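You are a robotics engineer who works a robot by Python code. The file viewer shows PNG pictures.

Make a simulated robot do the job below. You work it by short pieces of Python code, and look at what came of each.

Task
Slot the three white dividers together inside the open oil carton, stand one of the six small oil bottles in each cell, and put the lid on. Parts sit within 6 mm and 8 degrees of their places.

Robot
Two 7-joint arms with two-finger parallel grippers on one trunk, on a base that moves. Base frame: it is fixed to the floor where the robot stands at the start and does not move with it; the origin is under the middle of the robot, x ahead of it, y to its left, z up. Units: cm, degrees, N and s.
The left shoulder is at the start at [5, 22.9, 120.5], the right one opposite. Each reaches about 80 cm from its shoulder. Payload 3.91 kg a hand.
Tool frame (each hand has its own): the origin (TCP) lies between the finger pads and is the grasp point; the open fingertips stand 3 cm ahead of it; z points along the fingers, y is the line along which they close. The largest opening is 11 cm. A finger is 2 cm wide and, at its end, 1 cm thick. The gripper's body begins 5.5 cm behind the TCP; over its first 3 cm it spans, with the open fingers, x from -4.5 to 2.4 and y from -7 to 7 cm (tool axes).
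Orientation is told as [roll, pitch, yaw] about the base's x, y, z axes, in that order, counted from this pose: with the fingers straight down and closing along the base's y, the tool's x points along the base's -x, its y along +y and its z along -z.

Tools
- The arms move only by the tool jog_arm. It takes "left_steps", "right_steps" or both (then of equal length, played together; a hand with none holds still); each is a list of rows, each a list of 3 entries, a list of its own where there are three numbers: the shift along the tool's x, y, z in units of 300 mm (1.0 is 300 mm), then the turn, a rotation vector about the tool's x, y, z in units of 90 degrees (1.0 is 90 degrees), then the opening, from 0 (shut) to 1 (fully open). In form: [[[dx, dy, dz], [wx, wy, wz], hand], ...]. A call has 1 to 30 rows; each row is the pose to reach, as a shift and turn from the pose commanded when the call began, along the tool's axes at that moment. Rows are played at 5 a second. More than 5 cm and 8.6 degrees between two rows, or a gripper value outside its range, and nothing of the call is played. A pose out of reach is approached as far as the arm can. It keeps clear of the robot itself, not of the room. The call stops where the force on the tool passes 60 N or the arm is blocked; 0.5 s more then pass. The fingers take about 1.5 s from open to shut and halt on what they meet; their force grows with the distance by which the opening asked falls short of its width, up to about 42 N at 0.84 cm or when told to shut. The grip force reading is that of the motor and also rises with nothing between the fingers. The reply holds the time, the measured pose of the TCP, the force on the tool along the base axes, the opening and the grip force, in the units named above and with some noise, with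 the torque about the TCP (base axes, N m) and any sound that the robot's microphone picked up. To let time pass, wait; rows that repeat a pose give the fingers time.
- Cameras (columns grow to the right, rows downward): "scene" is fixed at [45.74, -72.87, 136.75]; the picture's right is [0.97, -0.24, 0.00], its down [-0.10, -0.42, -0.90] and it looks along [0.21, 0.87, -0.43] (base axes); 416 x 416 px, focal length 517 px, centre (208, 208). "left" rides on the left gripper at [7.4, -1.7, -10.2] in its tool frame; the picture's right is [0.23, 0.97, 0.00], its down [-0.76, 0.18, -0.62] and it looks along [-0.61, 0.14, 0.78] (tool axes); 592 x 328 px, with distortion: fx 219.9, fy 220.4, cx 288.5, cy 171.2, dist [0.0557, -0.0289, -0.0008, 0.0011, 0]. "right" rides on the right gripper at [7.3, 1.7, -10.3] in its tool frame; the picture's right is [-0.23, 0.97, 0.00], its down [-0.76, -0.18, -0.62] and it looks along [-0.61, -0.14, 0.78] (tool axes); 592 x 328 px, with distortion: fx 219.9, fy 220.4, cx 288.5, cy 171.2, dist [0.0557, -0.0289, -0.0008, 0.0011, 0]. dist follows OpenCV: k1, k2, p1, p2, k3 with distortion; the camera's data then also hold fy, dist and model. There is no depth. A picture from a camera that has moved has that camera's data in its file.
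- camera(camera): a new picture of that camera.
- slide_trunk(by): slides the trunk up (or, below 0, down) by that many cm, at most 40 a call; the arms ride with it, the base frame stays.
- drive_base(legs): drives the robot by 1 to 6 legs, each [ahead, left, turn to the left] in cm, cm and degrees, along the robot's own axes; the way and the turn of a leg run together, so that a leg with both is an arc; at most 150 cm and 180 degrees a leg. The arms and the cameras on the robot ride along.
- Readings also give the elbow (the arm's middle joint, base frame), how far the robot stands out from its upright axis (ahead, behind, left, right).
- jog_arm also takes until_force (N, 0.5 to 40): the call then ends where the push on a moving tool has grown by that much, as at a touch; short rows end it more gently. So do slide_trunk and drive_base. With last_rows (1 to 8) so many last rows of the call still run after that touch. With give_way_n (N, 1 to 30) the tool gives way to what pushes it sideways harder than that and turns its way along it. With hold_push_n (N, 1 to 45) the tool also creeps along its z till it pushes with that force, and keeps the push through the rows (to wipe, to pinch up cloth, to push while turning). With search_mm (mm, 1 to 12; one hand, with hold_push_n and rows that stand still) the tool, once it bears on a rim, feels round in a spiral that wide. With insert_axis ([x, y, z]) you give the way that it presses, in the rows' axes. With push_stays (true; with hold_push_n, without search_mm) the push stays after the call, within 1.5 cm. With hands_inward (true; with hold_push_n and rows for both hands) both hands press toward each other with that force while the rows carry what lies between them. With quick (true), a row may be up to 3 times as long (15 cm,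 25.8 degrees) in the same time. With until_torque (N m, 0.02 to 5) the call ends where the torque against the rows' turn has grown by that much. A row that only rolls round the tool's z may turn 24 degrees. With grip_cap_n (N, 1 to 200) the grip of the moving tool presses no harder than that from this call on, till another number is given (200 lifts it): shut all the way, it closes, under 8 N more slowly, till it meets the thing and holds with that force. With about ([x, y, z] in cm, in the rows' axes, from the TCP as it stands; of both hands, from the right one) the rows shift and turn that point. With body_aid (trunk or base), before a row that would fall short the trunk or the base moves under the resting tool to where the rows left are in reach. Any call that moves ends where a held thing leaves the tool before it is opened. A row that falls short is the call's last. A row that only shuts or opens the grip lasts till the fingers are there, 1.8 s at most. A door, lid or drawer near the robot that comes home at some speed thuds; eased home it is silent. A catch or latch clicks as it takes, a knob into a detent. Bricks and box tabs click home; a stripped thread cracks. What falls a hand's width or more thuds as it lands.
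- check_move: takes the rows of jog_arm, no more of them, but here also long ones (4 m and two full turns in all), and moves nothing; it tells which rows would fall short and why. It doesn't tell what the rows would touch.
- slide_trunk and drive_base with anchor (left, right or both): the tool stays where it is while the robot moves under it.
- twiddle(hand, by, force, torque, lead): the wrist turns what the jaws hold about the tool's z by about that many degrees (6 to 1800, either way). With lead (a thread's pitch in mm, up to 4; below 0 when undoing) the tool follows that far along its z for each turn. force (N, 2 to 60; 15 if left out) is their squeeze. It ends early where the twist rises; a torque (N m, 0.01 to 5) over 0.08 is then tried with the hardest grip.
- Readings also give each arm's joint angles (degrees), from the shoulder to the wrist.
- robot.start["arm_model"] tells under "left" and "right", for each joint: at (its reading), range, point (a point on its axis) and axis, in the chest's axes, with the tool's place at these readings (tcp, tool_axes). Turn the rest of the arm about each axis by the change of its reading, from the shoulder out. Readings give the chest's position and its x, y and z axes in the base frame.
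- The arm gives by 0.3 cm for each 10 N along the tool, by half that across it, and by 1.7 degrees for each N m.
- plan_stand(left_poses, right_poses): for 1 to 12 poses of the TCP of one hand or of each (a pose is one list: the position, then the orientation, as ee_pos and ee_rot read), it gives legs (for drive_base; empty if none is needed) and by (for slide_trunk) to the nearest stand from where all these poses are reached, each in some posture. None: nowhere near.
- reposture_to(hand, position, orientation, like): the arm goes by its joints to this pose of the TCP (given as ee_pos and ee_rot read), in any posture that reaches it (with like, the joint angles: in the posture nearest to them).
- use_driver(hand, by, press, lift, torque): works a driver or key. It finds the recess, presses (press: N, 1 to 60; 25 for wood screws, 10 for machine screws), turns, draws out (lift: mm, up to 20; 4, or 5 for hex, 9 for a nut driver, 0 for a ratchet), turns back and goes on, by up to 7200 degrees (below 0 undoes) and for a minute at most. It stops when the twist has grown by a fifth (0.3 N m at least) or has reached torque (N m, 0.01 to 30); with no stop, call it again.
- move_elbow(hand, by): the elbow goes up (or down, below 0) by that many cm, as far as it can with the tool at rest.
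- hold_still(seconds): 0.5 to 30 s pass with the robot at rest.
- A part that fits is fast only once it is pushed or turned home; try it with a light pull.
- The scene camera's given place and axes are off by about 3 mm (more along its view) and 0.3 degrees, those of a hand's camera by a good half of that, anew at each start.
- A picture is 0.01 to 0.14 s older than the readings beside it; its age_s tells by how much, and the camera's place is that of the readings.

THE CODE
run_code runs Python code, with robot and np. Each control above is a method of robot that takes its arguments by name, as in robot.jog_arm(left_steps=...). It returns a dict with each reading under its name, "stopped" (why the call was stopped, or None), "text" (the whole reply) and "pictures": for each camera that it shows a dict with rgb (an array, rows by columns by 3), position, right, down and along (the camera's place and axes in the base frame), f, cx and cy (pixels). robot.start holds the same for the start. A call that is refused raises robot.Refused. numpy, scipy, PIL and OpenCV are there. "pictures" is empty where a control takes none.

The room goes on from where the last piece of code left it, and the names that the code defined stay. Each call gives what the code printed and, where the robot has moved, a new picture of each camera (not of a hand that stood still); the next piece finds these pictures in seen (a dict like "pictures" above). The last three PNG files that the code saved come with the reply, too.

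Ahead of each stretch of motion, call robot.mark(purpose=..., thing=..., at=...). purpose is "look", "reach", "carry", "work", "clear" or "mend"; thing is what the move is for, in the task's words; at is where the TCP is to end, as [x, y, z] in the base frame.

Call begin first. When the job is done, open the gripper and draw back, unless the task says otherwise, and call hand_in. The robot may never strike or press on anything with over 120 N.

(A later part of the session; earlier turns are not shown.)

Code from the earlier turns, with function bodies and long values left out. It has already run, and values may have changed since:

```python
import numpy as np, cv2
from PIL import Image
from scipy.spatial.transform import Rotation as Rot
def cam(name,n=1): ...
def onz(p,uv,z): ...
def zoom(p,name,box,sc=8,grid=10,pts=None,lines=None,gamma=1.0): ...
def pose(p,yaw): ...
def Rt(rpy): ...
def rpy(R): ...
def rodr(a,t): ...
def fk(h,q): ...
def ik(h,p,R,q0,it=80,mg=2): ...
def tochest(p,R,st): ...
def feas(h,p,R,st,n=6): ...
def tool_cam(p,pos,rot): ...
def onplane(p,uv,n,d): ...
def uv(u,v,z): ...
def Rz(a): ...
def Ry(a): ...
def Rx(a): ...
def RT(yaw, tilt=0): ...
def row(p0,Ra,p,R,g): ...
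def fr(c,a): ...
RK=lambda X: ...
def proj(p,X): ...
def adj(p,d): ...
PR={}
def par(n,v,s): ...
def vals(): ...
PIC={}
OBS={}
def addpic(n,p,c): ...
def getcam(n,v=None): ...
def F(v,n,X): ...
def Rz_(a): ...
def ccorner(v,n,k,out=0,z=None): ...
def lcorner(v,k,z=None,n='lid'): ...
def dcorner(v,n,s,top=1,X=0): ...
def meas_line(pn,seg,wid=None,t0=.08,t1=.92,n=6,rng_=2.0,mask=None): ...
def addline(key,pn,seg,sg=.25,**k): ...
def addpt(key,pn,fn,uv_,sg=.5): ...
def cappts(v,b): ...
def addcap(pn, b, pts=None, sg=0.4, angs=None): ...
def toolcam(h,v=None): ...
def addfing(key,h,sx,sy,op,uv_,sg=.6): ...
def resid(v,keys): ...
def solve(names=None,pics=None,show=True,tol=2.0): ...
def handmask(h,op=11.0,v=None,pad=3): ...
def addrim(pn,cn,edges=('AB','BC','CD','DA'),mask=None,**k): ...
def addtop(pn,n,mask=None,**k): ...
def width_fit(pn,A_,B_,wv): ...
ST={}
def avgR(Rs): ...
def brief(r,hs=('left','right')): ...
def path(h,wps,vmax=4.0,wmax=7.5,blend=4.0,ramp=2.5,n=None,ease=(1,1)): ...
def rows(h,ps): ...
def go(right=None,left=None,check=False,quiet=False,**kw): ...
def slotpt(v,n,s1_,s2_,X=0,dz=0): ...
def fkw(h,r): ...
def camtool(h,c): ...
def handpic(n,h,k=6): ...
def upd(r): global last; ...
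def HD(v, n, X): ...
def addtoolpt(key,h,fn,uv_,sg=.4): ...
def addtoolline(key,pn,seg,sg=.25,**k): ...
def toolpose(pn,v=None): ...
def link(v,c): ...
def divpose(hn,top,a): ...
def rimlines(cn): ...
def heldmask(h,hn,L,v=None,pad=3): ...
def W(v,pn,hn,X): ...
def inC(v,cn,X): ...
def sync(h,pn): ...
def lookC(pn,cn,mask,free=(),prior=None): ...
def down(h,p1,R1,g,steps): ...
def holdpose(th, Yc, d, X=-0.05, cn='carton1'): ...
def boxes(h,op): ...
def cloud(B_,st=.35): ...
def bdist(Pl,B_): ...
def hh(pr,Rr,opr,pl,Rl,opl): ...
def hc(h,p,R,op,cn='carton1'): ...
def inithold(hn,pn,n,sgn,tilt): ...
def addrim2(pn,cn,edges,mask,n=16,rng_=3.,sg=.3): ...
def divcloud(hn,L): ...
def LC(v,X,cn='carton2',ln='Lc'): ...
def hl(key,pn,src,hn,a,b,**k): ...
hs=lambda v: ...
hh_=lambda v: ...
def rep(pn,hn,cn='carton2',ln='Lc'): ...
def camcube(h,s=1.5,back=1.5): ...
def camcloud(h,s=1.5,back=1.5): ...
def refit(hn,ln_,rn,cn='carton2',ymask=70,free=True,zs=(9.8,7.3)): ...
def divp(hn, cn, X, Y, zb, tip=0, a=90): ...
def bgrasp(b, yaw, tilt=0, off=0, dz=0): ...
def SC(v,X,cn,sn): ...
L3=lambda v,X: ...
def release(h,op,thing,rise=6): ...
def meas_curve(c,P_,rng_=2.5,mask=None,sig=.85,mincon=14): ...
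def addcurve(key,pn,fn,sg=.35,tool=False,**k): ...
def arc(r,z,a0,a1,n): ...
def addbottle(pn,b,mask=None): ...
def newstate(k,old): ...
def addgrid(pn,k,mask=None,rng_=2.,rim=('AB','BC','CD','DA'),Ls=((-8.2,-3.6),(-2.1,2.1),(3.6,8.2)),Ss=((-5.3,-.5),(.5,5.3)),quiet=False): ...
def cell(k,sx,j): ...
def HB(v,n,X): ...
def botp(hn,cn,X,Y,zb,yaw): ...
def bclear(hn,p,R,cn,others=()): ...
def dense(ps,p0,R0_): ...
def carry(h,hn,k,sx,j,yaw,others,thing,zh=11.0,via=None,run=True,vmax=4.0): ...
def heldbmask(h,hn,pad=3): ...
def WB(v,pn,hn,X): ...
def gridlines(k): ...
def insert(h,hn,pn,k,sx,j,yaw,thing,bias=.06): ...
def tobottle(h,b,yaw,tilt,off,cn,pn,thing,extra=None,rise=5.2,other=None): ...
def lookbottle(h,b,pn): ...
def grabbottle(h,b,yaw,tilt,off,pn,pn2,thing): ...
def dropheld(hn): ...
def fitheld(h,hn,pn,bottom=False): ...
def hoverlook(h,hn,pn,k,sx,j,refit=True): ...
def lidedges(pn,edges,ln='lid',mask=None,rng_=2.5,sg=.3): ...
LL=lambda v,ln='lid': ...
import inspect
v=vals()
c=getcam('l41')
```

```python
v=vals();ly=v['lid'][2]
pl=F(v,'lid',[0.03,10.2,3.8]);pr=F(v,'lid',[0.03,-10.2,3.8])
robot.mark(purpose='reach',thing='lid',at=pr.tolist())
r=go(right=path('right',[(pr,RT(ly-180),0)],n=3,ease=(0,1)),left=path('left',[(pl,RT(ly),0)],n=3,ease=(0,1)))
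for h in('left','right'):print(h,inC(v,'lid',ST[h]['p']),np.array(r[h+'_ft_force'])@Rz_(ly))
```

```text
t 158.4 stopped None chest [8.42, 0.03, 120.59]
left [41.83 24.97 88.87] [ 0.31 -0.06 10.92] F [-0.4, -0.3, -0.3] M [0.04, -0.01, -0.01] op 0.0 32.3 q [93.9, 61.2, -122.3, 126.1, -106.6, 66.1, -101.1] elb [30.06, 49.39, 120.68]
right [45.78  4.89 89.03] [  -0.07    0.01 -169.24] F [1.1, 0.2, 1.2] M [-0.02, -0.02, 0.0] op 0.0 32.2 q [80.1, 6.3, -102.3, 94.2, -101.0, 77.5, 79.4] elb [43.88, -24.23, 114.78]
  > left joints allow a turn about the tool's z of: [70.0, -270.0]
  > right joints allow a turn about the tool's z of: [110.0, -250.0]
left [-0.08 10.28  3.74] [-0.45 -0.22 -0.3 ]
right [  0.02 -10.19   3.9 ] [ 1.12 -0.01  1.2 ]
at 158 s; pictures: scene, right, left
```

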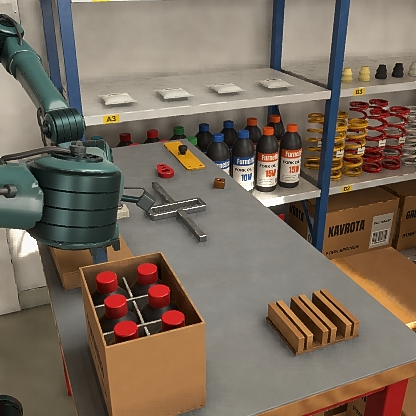

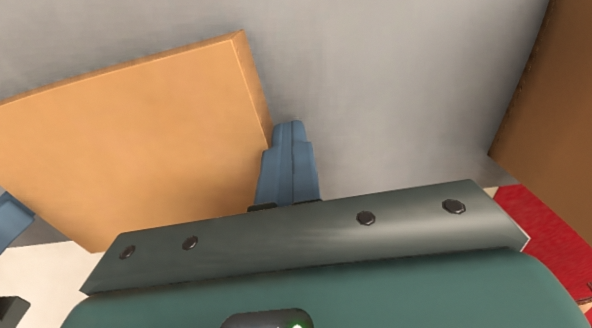

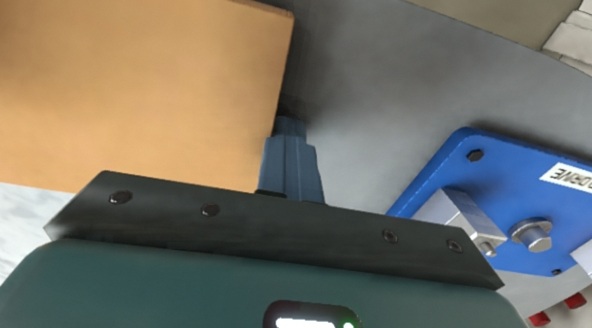

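```python
def mid(): return (ST['left']['p']+ST['right']['p'])/2
def both(ps,about=None,force=8,inward=True,quiet=False,**kw):
    """ps: list of (shift world, Rot matrix world) of the point 'about'"""
    M=mid() if about is None else np.array(about,float);a={}
    for h in('left','right'):
        R=ST[h]['R'];a[h+'_steps']=[[(R.T@np.array(d,float)/30).tolist(),(R.T@Rot.from_matrix(Q).as_rotvec(degrees=True)/90).tolist(),0.0] for d,Q in ps]
    a['about']=(ST['right']['R'].T@(M-ST['right']['p'])).tolist()
    if inward:a.update(hands_inward=True,hold_push_n=force)
    r=robot.jog_arm(**a,**kw);upd(r)
    if not quiet:brief(r)
    return r
I3=np.eye(3)
robot.mark(purpose='reach',thing='lid',at=ST['right']['p'].tolist())
r=both([(np.zeros(3),I3)]*4)
for h in('left','right'):print(h,inC(v,'lid',ST[h]['p']),np.array(r[h+'_ft_force'])@Rz_(ly))
print(r['text'])
```

```text
t 159.4 stopped None chest [8.39, 0.02, 120.6]
left [41.85 24.76 88.83] [ 0.68  0.04 10.97] F [-2.9, 8.9, 1.8] M [0.03, 0.02, -0.04] op 0.0 32.3 q [93.7, 60.4, -122.1, 126.0, -106.5, 66.5, -100.4] elb [30.15, 48.9, 120.67]
right [45.78  4.95 89.02] [   0.55    0.04 -169.39] F [1.8, -7.9, 1.8] M [-0.06, 0.01, 0.02] op 0.0 32.5 q [80.2, 5.8, -102.4, 93.8, -101.0, 78.0, 79.7] elb [43.87, -23.99, 114.73]
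  > left joints allow a turn about the tool's z of: [70.0, -270.0]
  > right joints allow a turn about the tool's z of: [110.0, -250.0]
left [-0.1  10.07  3.7 ] [-1.17  9.29  1.8 ]
right [  0.03 -10.12   3.89] [ 0.28 -8.1   1.8 ]
clock: 159.4
left_ee_pos: [41.82, 24.73, 88.78]
left_ee_rot: [0.7, 0.0, 10.9]
left_ft_force: [-2.9, 8.9, 1.8]
left_mean force: [-1.29, 6.32, 1.35]
left_moment: [0.03, 0.02, -0.04]
left_opening: 0.0
left_grip_force: 32.3
left_joint angles: [93.7, 60.4, -122.1, 126.0, -106.5, 66.5, -100.4]
left_elbow: [30.15, 48.9, 120.67]
right_ee_pos: [45.75, 4.97, 88.98]
right_ee_rot: [0.6, 0.0, -169.4]
right_ft_force: [1.8, -7.9, 1.8]
right_mean force: [0.79, -6.27, 1.45]
right_moment: [-0.06, 0.01, 0.02]
right_opening: 0.0
right_grip_force: 32.5
right_joint angles: [80.2, 5.8, -102.4, 93.8, -101.0, 78.0, 79.7]
right_elbow: [43.87, -23.99, 114.73]
left joints allow a turn about the tool's z of: [70.0, -270.0]
right joints allow a turn about the tool's z of: [110.0, -250.0]
trunk travel left (down, up): [-42.6, 7.7]
robot x, y, heading: [8.25, -0.06, -0.2]
stands out: [47.5, 29.5, 55.9, 29.5]
chest position: [8.39, 0.02, 120.6]
chest axes: [[1.0, 0.0, 0.0003], [0.0, 1.0, 0.0001], [-0.0003, -0.0001, 1.0]]
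at 159 s; pictures: scene
```

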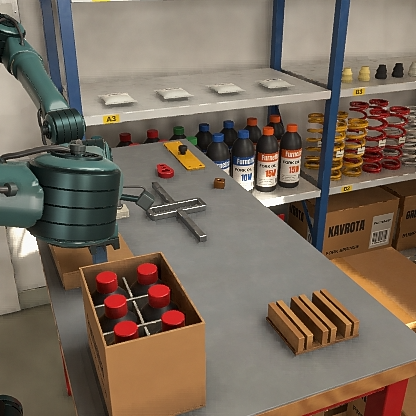

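```python
handpic('l42','left');handpic('r42','right')
robot.mark(purpose='carry',thing='lid',at=F(v,'carton7',[0,-10.1,17.6]).tolist())
d=np.array([0.15,-0.5,3.0])
r=both([(d*s,Rz_(-0.2*s)) for s in(0.1,0.33,0.66,1.0)])
for h in('left','right'):print(h,inC(v,'lid',ST[h]['p']),np.array(r[h+'_ft_force'])@Rz_(ly))
```

```text
t 160.7 stopped None chest [8.42, 0.03, 120.59]
left [42.01 24.26 91.8 ] [ 0.73  0.04 11.  ] F [-1.9, 7.9, -0.9] M [0.09, -0.02, -0.01] op 0.0 31.8 q [97.1, 61.2, -119.6, 128.1, -102.3, 70.3, -100.7] elb [29.94, 49.16, 121.55]
right [45.89  4.44 91.95] [   0.44    0.07 -169.41] F [1.3, -7.1, -0.9] M [-0.09, -0.02, -0.03] op 0.0 32.2 q [82.9, 7.3, -100.1, 96.4, -98.5, 80.4, 79.9] elb [44.34, -24.94, 116.47]
  > left joints allow a turn about the tool's z of: [70.0, -270.0]
  > right joints allow a turn about the tool's z of: [90.0, -250.0]
left [-0.04  9.54  6.67] [-0.38  8.12 -0.9 ]
right [  0.04 -10.65   6.82] [-0.06 -7.22 -0.9 ]
at 161 s; pictures: scene, right, left
```

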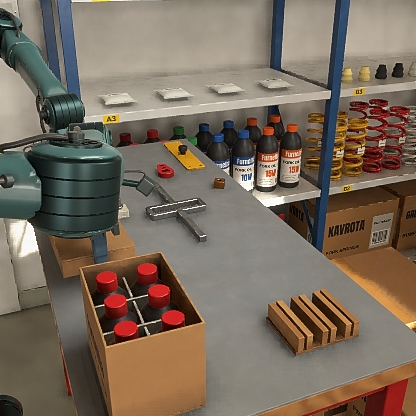

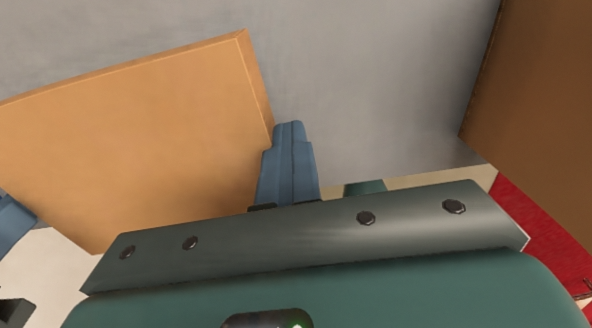

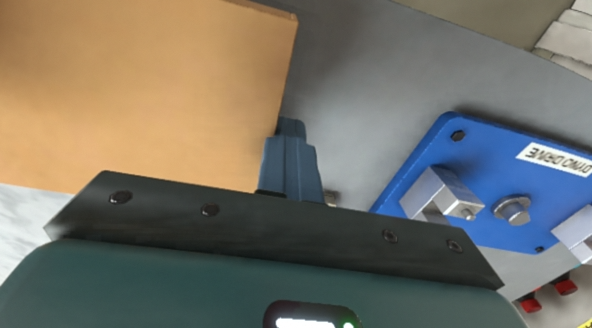

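```python
handpic('l43','left');handpic('r43','right')
def side(a,b,box,sc,name):
    ims=[cv2.resize(np.ascontiguousarray(PIC[n][0]['rgb'][box[1]:box[3],box[0]:box[2]]),None,fx=sc,fy=sc,interpolation=cv2.INTER_CUBIC) for n in(a,b)]
    Image.fromarray(np.hstack(ims)).save(name)
side('r42','r43',(190,15,300,170),6,'/tmp/a.png');side('l42','l43',(230,0,330,170),6,'/tmp/b.png')
v=vals()
# lid pose (origin: centre of its bottom) relative to the pair of hands
def pairframe():
    pl,pr=ST['left']['p'],ST['right']['p'];Y=(pl-pr)/np.linalg.norm(pl-pr)
    Z=-(ST['left']['R'][:,2]+ST['right']['R'][:,2]);Z-=Y*(Y@Z);Z/=np.linalg.norm(Z)
    return (pl+pr)/2,np.c_[np.cross(Y,Z),Y,Z]
pl,Rl=PIC['l42'][0]['tool'];pr,Rr=PIC['r42'][0]['tool']
Y=(pl-pr)/np.linalg.norm(pl-pr);Z=-(Rl[:,2]+Rr[:,2]);Z-=Y*(Y@Z);Z/=np.linalg.norm(Z);Rp=np.c_[np.cross(Y,Z),Y,Z];Mp=(pl+pr)/2
LIDrel=(Rp.T@(F(v,'lid',[0,0,0])-Mp),Rp.T@Rz_(v['lid'][2]));print(LIDrel[0],Rot.from_matrix(LIDrel[1]).as_euler('xyz',degrees=True))
def lidnow():
    M,R=pairframe();return M+R@LIDrel[0],R@LIDrel[1]
p,R=lidnow();print(p,Rot.from_matrix(R).as_euler('xyz',degrees=True))
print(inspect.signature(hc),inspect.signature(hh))
```

```text
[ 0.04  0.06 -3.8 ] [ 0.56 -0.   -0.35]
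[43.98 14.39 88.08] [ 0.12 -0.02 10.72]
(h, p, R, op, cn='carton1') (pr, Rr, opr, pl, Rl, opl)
at 161 s; pictures: a.png, b.png
```

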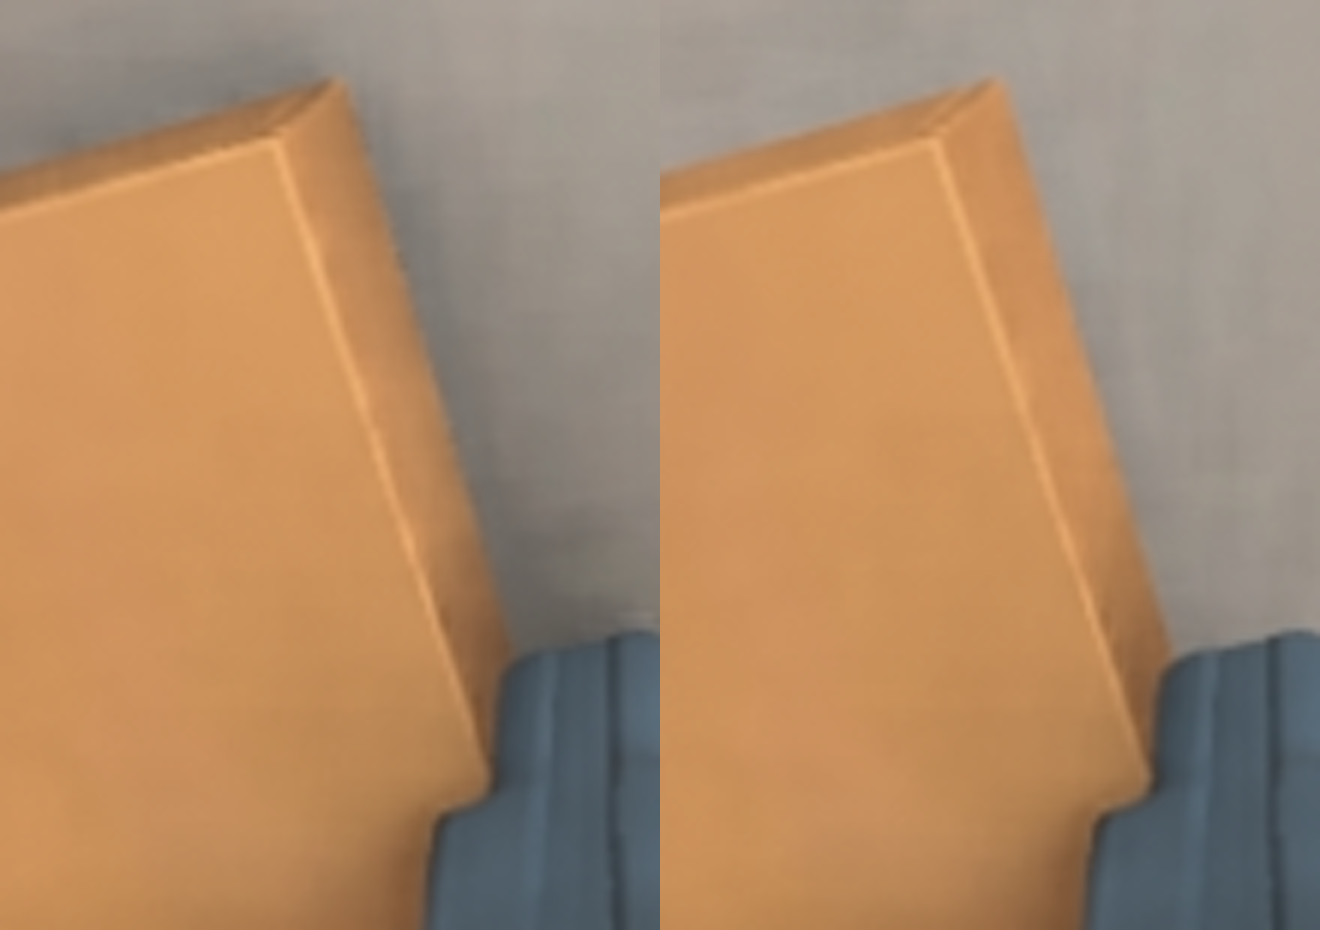

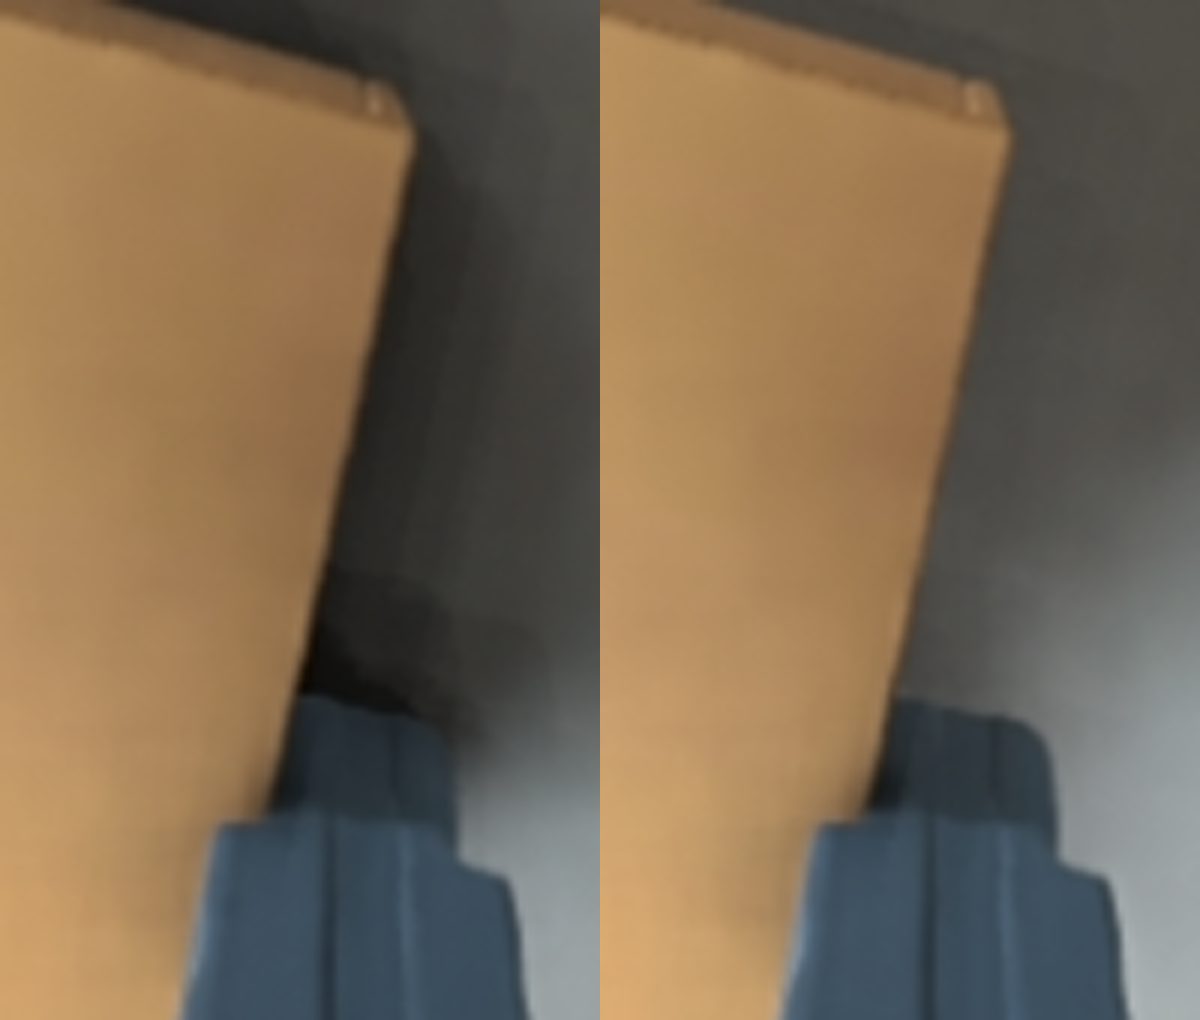

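```python
def lidplan(wps,cur=None,**k):
    """wps for the lid (bottom centre, R) -> list of (shift of mid, Q), lid poses"""
    p0,R0_=cur or lidnow();ST['lid']=dict(p=p0,R=R0_,g=0);M=mid()
    ps=path('lid',[(w[0],w[1],0)+tuple(w[2:]) for w in wps],**k);del ST['lid']
    out=[]
    for p,R,_ in ps:
        Q=R@R0_.T;out.append((p+Q@(M-p0)-M,Q))
    return out,ps
def handposes(out,h):
    M=mid();return [(M+d+Q@(ST[h]['p']-M),Q@ST[h]['R'],0) for d,Q in out]
cy=v['carton7'][2];zt=v['zt'][0]
p0,R0l=lidnow()
out,ps=lidplan([([45.3,8.5,zt+15.6],Rz_(10.2)),(F(v,'carton7',[0,3.0,15.2]),Rz_(cy)),(F(v,'carton7',[0,0,14.2]),Rz_(cy),1.6)],vmax=2.6,blend=5,ramp=2.5)
print(len(out))
hr,hl=handposes(out,'right'),handposes(out,'left')
for (p,R,_),a,b in zip(ps,hr,hl):
    cs=np.array([inC(v,'carton7',p+R@np.array([sx*6.28,-9.14,0])) for sx in(-1,1)])
    print(p.round(1),'near end Y,Z',cs[:,1].min().round(1),cs[0,2].round(1),'hc',np.round(hc('right',a[0],a[1],0,'carton7'),1),np.round(hc('left',b[0],b[1],0,'carton7'),1))
go(right=hr,left=hl,check=True);
```

```text
19
[44.  14.2 88.5] near end Y,Z 22.9 3.4 hc 7.5 27.6
[44.2 13.5 89.9] near end Y,Z 22.2 4.8 hc 7.0 26.9
[44.4 12.4 92.3] near end Y,Z 21.1 7.1 hc 6.7 26.0
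[44.7 11.4 94.6] near end Y,Z 20.0 9.4 hc 7.3 25.3
[44.9 10.3 96.9] near end Y,Z 18.9 11.7 hc 8.3 24.8
[45.2  8.9 98.7] near end Y,Z 17.5 13.6 hc 7.2 24.2
[45.5  7.1 99.9] near end Y,Z 15.8 14.8 hc 5.9 23.1
[ 45.9   5.  100.6] near end Y,Z 13.6 15.4 hc 4.5 21.5
[ 46.4   2.6 100.6] near end Y,Z 11.2 15.5 hc 3.4 19.5
[ 46.8   0.  100.6] near end Y,Z 8.6 15.5 hc 3.2 17.5
[ 47.3  -2.5 100.5] near end Y,Z 6.1 15.4 hc 3.9 15.6
[ 47.7  -5.  100.5] near end Y,Z 3.5 15.4 hc 5.4 13.5
[ 48.2  -7.6 100.5] near end Y,Z 1.0 15.3 hc 5.4 11.0
[ 48.7 -10.2 100.4] near end Y,Z -1.7 15.3 hc 5.4 8.4
[ 49.2 -13.  100.3] near end Y,Z -4.5 15.2 hc 3.5 5.7
[ 49.5 -15.1 100.1] near end Y,Z -6.6 14.9 hc 2.7 3.9
[ 49.7 -16.4  99.7] near end Y,Z -7.9 14.6 hc 2.4 2.7
[ 49.8 -17.3  99.4] near end Y,Z -8.8 14.3 hc 2.1 2.0
[ 49.9 -17.6  99.3] near end Y,Z -9.1 14.2 hc 2.0 1.8
19 rows: every row is in reach
at 161 s; pictures: scene
```

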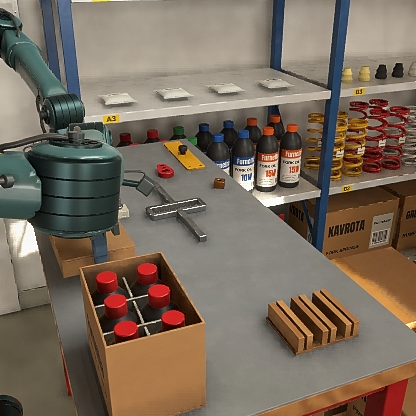

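```python
r=both(out)
p,R=lidnow();print('lid in carton frame',inC(v,'carton7',p),Rot.from_matrix(Rz_(cy).T@R).as_euler('xyz',degrees=True))
for h in('left','right'):print(h,inC(v,'carton7',ST[h]['p']),np.array(r[h+'_ft_force'])@Rz_(cy))
```

```text
t 164.9 stopped None chest [8.41, 0.03, 120.59]
left [ 48.66 -10.46 103.42] [ 0.19 -0.02  7.75] F [-0.1, 0.6, -0.3] M [0.01, -0.01, 0.01] op 0.0 32.3 q [100.1, -3.7, -98.1, 82.1, -78.7, 83.0, -87.9] elb [43.71, 19.06, 125.57]
right [ 50.88 -24.8  103.01] [   0.     -0.19 -171.81] F [-0.1, 0.8, -0.2] M [-0.01, -0.02, -0.03] op 0.0 32.4 q [91.4, 57.4, -89.0, 111.5, -88.4, 91.9, 46.0] elb [31.93, -47.89, 121.17]
  > left joints allow a turn about the tool's z of: [80.0, -280.0]
  > right joints allow a turn about the tool's z of: [120.0, -210.0]
  > heard: thud
lid in carton frame [-0.07  0.19 14.29] [2.18 0.09 0.45]
left [-0.2   7.28 18.29] [-0.02  0.61 -0.3 ]
right [ 0.   -7.23 17.88] [ 0.01  0.81 -0.2 ]
at 165 s; pictures: scene, right, left
```

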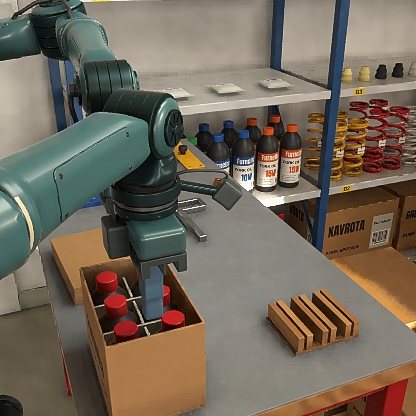

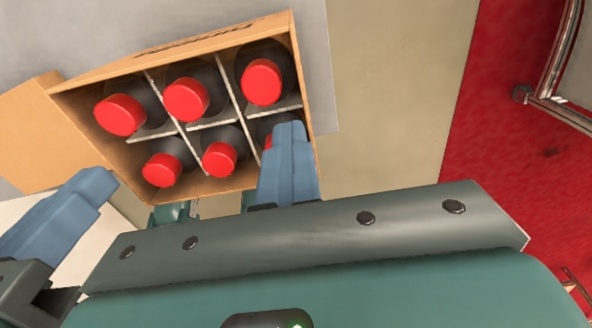

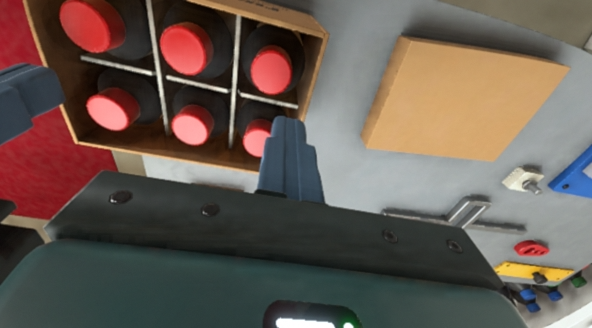

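```python
print(r['text'])
handpic('l44','left');handpic('r44','right');addpic('s44',cam('scene',8),'scene')
v=vals()
zoom(getcam('l44'),'/tmp/a.png',(340,20,592,200),sc=5,grid=10,lines=LL(v))
zoom(getcam('r44'),'/tmp/b.png',(0,0,350,220),sc=4,grid=10,lines=rimlines('carton7'))
zoom(getcam('s44'),'/tmp/c.png',(30,210,230,416),sc=5,grid=10,lines=rimlines('carton7'))
```

```text
clock: 164.9
left_ee_pos: [48.73, -10.54, 103.43]
left_ee_rot: [0.2, -0.1, 7.8]
left_ft_force: [-0.1, 0.6, -0.3]
left_moment: [0.01, -0.01, 0.01]
left_opening: 0.0
left_grip_force: 32.3
left_joint angles: [100.1, -3.7, -98.1, 82.1, -78.7, 83.0, -87.9]
left_elbow: [43.71, 19.06, 125.57]
right_ee_pos: [50.83, -24.76, 102.96]
right_ee_rot: [0.0, -0.2, -171.8]
right_ft_force: [-0.1, 0.8, -0.2]
right_moment: [-0.01, -0.02, -0.03]
right_opening: 0.0
right_grip_force: 32.4
right_joint angles: [91.4, 57.4, -89.0, 111.5, -88.4, 91.9, 46.0]
right_elbow: [31.93, -47.89, 121.17]
left joints allow a turn about the tool's z of: [80.0, -280.0]
right joints allow a turn about the tool's z of: [120.0, -210.0]
trunk travel left (down, up): [-42.6, 7.7]
robot x, y, heading: [8.25, -0.06, -0.2]
stands out: [52.7, 29.5, 29.5, 54.1]
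chest position: [8.41, 0.03, 120.59]
chest axes: [[1.0, 0.0, 0.0001], [0.0, 1.0, 0.0], [-0.0001, 0.0, 1.0]]
heard: thud
at 165 s; pictures: a.png, b.png, c.png
```

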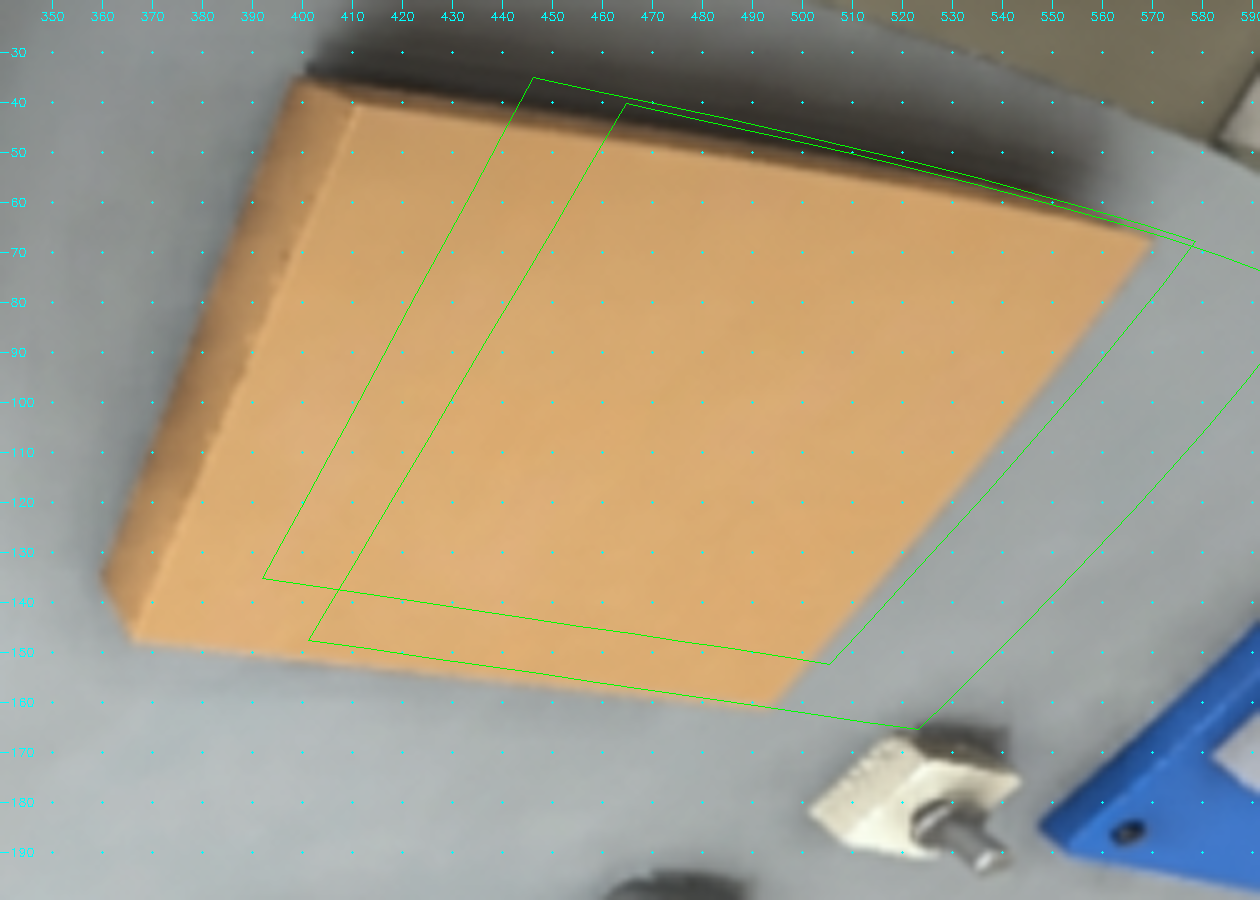

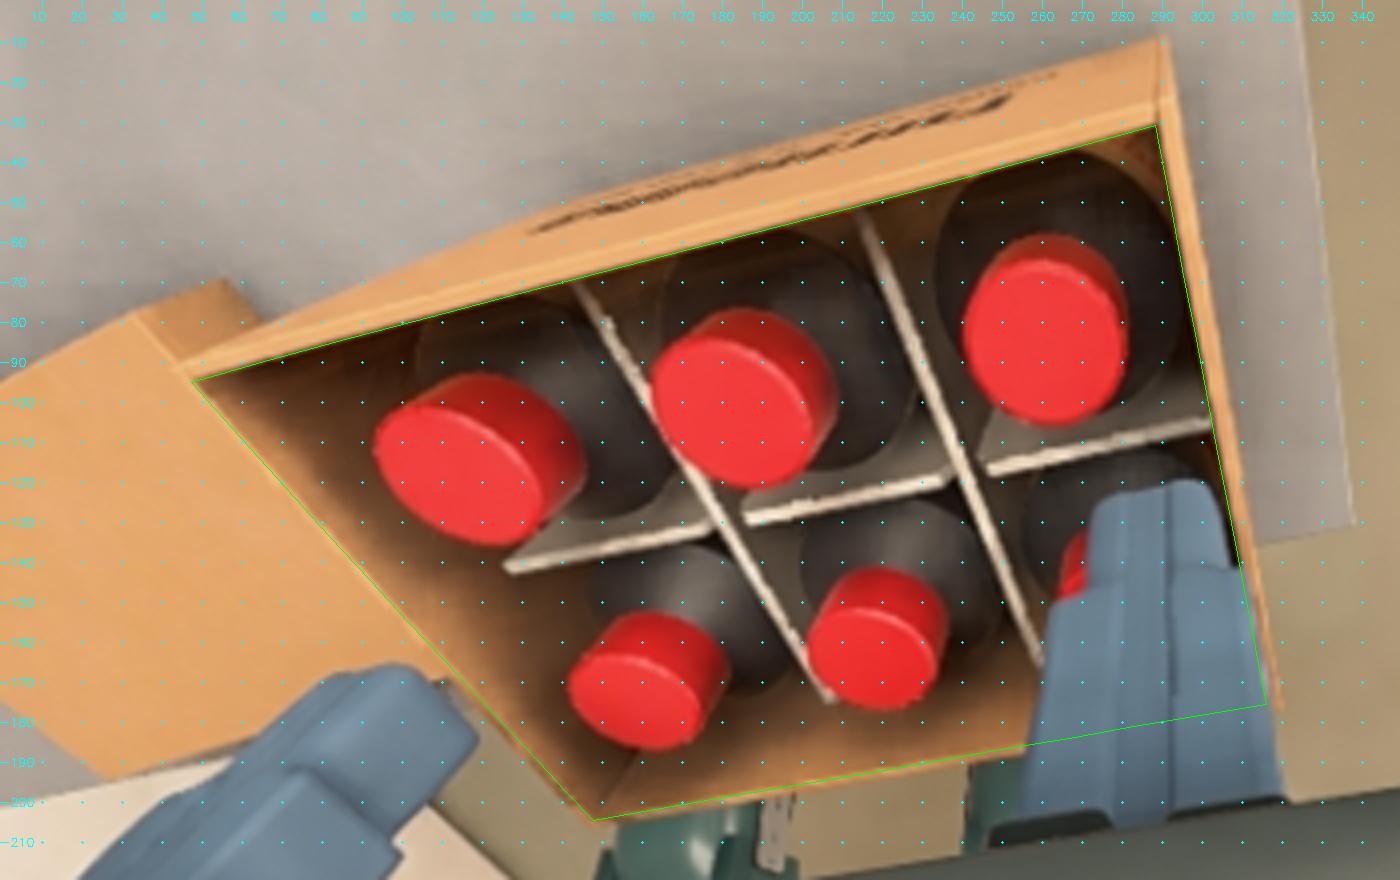

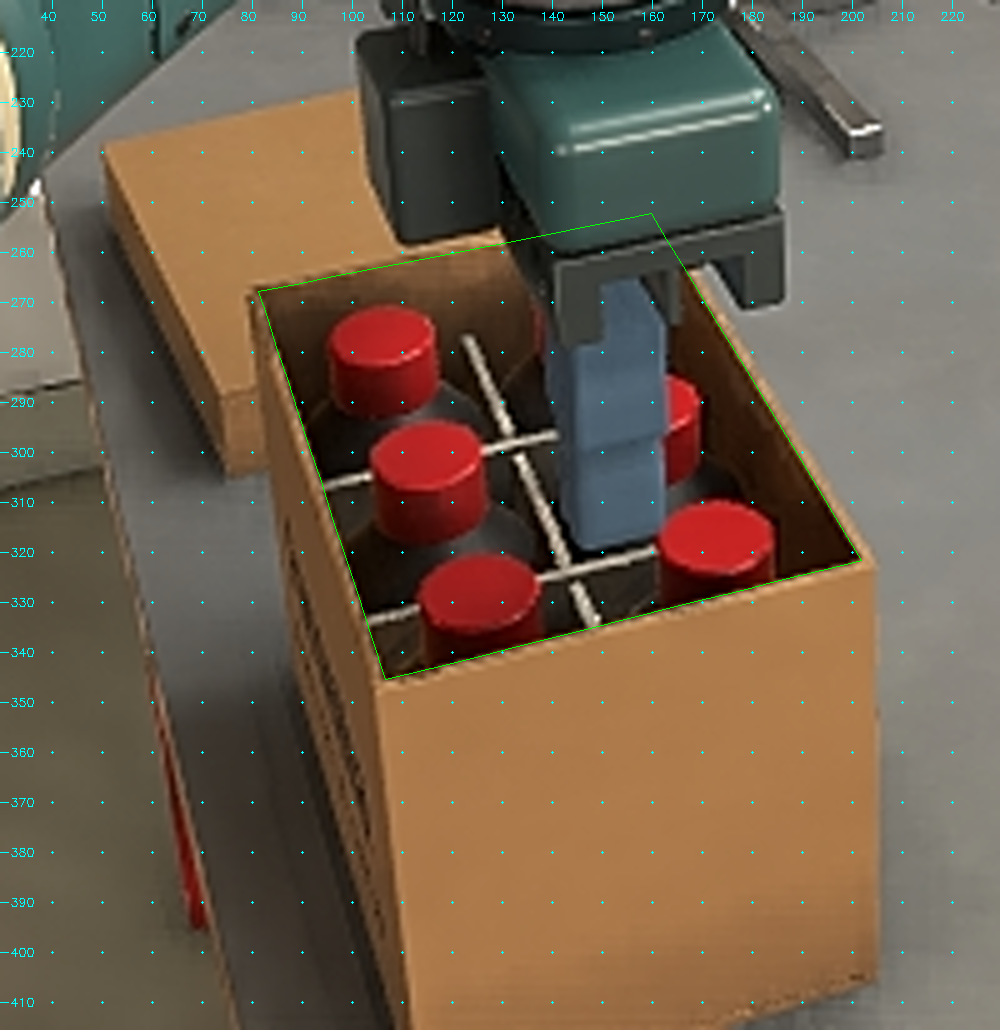

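```python
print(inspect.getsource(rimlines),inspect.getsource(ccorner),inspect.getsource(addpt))
c=getcam('l44')
for uv in[(410.5,40.5),(570.5,67.5),(494,161.5),(366,148)]:print(onz(c,uv,zt+3.32))
c=getcam('s44')
for uv in[(50.3,238.7),(74,288.5)]:print(onz(c,uv,zt+3.32))
print(onz(getcam('r44'),(33,77),zt+3.32))
```

```text
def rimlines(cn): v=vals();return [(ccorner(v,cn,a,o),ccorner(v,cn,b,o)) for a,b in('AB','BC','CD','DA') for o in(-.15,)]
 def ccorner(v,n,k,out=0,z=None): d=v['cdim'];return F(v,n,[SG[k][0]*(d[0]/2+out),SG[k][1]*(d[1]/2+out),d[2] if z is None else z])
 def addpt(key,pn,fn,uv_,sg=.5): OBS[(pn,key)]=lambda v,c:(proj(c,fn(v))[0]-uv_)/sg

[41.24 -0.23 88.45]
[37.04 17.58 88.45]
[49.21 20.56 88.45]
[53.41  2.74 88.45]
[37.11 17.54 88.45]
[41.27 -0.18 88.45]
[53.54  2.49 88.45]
at 165 s; pictures: none, as the robot has not moved
```

```python
par('lid2',[45.22,10.17,13.5],[1,1,3])
lidedges('l44',['BC','CD','DA','ABb','DAb'],ln='lid2',mask=handmask('left',0))
msk=np.zeros((416,416),bool);msk[:,100:]=True;msk[265:,79:]=True
lidedges('s44',['CD','DAb','vA'],ln='lid2',mask=msk)
addpt('lA','l44',lambda v:lcorner(v,'A',None,'lid2'),np.array([410.5,40.5]),.7)
addpt('lB','r44',lambda v:lcorner(v,'B',None,'lid2'),np.array([33,77]),1)
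mr=handmask('right',0);mr[160:,:125]=True
ml=handmask('left',0);ml[55:160,:70]=True
addrim2('r44','carton7',['AB','BC','CD','DA'],mr)
addrim2('l44','carton7',['AB','BC','CD','DA'],ml)
print(PR['carton7'][0])
solve(['lid2','carton7','n_l44','n_r44'],pics=['l44','r44','s44']+[k[0] for k in OBS if k[0] in('r40','l40','s40','r39','l39','s39')],show=['lid2','carton7','n_l44','n_r44'])
print(sorted(set(k[0] for k in OBS)))
```

```text
l44 [('BC', [-0.4, -0.2, -0.2, -0.1, -0.0, -0.1]), ('CD', [-0.4, -0.4, -0.4, -0.3, -0.3, -0.3]), ('DA', [-0.0, 0.3, 0.2, 0.3, 0.4, 0.4]), ('ABb', [0.1, 0.1, 0.3, 0.4, 0.3, 0.4]), ('DAb', [-1.5, -2.5, -2.5, -2.3, -1.8, -1.9])]
s44 [('CD', [0.2, 0.2, 0.2, 0.2]), ('DAb', [0.2, 0.2, 0.3, 0.3, 0.4]), ('vA', [-0.4])]
r44 AB [0.63 0.73 0.98 0.75 0.63 0.63 0.68 0.9  0.93]
r44 BC [0.38 0.15 0.13 0.25 0.3  0.3  0.18 0.3  0.35 0.35 0.28 0.3  0.33 0.38 0.35 0.73]
r44 CD [-0.9  -0.92 -1.   -0.92 -1.   -0.92 -0.75  2.28  2.4   0.13]
r44 DA [-0.62 -0.72 -0.6  -0.65 -1.05 -0.85 -0.62 -0.77]
l44 AB [1.   1.03 1.   1.05]
l44 BC [-0.4  -0.32 -0.25 -0.25 -0.2  -0.12 -0.12 -0.12 -0.12 -0.12 -0.17 -0.22 -0.2 ]
l44 CD [ 3.3  -1.15 -0.95 -1.1  -1.22 -0.92]
l44 DA [0.5  0.48 0.4  0.4  0.5 ]
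[ 49.87 -17.64   7.98]
lid2 [45.19 10.21 13.36] +- [0.02 0.02 0.1 ]
carton7 [ 49.86 -17.64   7.97] +- [0.01 0.01 0.04]
n_l44 [ 0.03  0.04  0.01 -0.07 -0.1   0.03] +- [0.02 0.02 0.01 0.05 0.04 0.04]
n_r44 [-0.04  0.03 -0.02  0.04 -0.04  0.05] +- [0.02 0.02 0.02 0.06 0.05 0.05]
cost 113.9 n 133 bad [(('l44', 'lidDAb'), [3.7, 7.5, 7.8, 7.5, 6.2, 6.9]), (('r44', 'rimCD'), [-0.2, -0.1, 0.3, 0.1, 0.4, 0.3, -0.3, -9.9, -10.2, -2.6]), (('l44', 'rimCD'), [-14.0, 0.7, 0.0, 0.5, 0.8, -0.2])]
Traceback (most recent call last):
  File "code92", line 13, in <module>
    print(sorted(set(k[0] for k in OBS)))
          ~~~~~~^^^^^^^^^^^^^^^^^^^^^^^^
TypeError: '<' not supported between instances of 'NoneType' and 'str'
at 165 s; pictures: none, as the robot has not moved
```

```python
OBS.pop(('l44','lidDAb'))
solve(['lid2','n_l44','n_r44'],pics=['l44','r44','s44'],show=['lid2'],tol=9)
v=vals();ly=v['lid2'][2]
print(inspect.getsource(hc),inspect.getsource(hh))
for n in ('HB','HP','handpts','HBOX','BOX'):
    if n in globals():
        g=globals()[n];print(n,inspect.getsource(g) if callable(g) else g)
for Y in(10.1,10.6,10.9):
    p=F(v,'lid2',[0,-Y,3.8]);print(Y,p,inC(v,'carton7',p),hc('right',p,RT(ly-180),0,'carton7'))
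```

```text
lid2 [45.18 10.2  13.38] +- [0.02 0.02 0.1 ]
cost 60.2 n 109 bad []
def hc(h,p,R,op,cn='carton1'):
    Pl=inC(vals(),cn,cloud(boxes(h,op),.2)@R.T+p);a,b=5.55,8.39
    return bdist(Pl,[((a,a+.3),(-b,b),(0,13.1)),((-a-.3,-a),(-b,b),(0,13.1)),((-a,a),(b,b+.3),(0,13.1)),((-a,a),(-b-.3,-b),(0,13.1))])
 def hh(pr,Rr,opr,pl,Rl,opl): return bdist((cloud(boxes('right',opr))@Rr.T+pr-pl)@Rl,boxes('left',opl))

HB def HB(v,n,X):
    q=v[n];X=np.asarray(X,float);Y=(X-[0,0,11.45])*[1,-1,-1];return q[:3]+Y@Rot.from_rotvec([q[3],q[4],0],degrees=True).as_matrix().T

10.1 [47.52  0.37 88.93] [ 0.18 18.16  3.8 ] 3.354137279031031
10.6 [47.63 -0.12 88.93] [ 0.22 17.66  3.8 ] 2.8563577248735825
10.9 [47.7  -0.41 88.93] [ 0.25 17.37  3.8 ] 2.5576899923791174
at 165 s; pictures: none, as the robot has not moved
```

```python
def Rlid(h,yaw,pre=1.2):
    return Rz_(yaw)@Rot.from_euler('x',-pre if h=='left' else pre,degrees=True).as_matrix()@RT(0 if h=='left' else -180)
P={}
for h,s,vv in(('right',-1,3.2),('left',1,4.0)):
    R=Rlid(h,ly)
    P[h]=path(h,[(F(v,'lid2',[0,s*11.2,17.6]),R,0,vv),(F(v,'lid2',[0,s*11.0,7.0]),R,0,3.2),(F(v,'lid2',[0,s*10.55,3.9]),R,0,1.5)],blend=5,n=16)
for a,b in zip(P['right'],P['left']):
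    print(inC(v,'lid2',a[0]).round(1),inC(v,'lid2',b[0]).round(1),round(hc('right',a[0],a[1],0,'carton7'),1),round(hc('left',b[0],b[1],0,'carton7'),1),round(float(hh(a[0],a[1],0,b[0],b[1],0)),1))
print(rpy(P['left'][-1][1]),rpy(P['right'][-1][1]),P['left'][-1][1][:,2]@Rz_(ly),P['right'][-1][1][:,2]@Rz_(ly))
go(right=P['right'],left=P['left'],check=True);
```

```text
[ -2.5 -34.8  17.9] [ -1.4 -20.1  18.3] 1.9 2.2 2.9
[ -2.3 -32.9  17.9] [ -1.3 -17.7  18.2] 3.1 2.2 3.4
[ -2.  -29.9  17.8] [ -1.1 -13.8  18.1] 4.8 5.1 4.3
[ -1.7 -26.9  17.8] [-0.9 -9.8 18.1] 4.8 8.8 5.3
[ -1.3 -23.8  17.7] [-0.7 -5.9 18. ] 3.4 12.7 6.2
[ -1.  -20.8  17.7] [-0.6 -2.  17.9] 1.6 15.4 7.1
[ -0.7 -17.7  17.7] [-0.4  2.  17.8] 1.8 18.5 8.1
[ -0.4 -14.8  17.5] [-0.2  5.9 17.7] 4.0 21.9 9.1
[ -0.2 -12.7  16.6] [-0.1  8.9 17.1] 5.9 24.4 10.0
[ -0.  -11.4  14.7] [-0.  10.6 15.3] 6.7 25.3 10.5
[  0.  -11.1  11.9] [-0.  11.1 12.3] 4.7 25.1 10.6
[  0.  -11.    8.7] [-0. 11.  9.] 2.5 24.6 10.5
[ -0.  -10.9   6.5] [ 0.  10.9  6.6] 2.5 24.4 10.2
[  0.  -10.7   5. ] [ 0.  10.7  5.1] 2.6 24.2 9.9
[  0.  -10.6   4.2] [-0.  10.6  4.2] 2.7 24.1 9.6
[  0.  -10.6   3.9] [-0.  10.6  3.9] 2.7 24.1 9.5
[-1.2   0.   13.38] [  -1.2     0.   -166.62] [ 0.   -0.02 -1.  ] [-0.    0.02 -1.  ]
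16 rows: every row is in reach
at 165 s; pictures: scene
```

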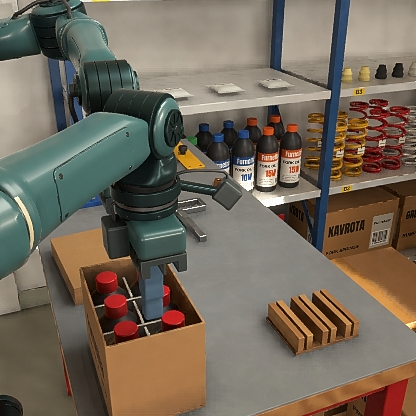

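```python
robot.mark(purpose='mend',thing='lid',at=P['right'][-1][0].tolist())
r=go(right=P['right'],left=P['left'])
handpic('l45','left');handpic('r45','right')
for h in('left','right'):print(h,inC(v,'lid2',ST[h]['p']),np.array(r[h+'_ft_force'])@Rz_(ly))
zoom(getcam('r45'),'/tmp/a.png',(170,20,330,210),sc=5,grid=10,pts=[lcorner(v,k,z,'lid2') for k in 'ABCD' for z in (0,None)])
zoom(getcam('l45'),'/tmp/b.png',(200,0,340,210),sc=5,grid=10,pts=[lcorner(v,k,z,'lid2') for k in 'ABCD' for z in (0,None)])
```

```text
t 168.7 stopped None chest [8.38, 0.04, 120.67]
left [42.68 20.53 88.83] [-1.49 -0.08 13.72] F [0.4, 0.9, 0.7] M [0.01, 0.0, -0.05] op 0.0 32.0 q [87.5, 54.6, -114.4, 124.7, -107.1, 67.9, -92.8] elb [32.64, 47.07, 119.07]
right [47.68 -0.02 88.95] [  -1.23    0.02 -166.81] F [0.3, 0.0, 0.0] M [0.02, 0.01, -0.01] op 0.0 32.1 q [78.0, 15.8, -99.6, 98.0, -103.1, 78.0, 71.2] elb [43.01, -29.41, 113.79]
  > left joints allow a turn about the tool's z of: [80.0, -270.0]
  > right joints allow a turn about the tool's z of: [100.0, -240.0]
left [-0.04 10.63  3.71] [0.6  0.78 0.7 ]
right [  0.07 -10.52   3.82] [ 0.29 -0.07  0.  ]
at 169 s; pictures: scene, right, left, a.png, b.png
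```

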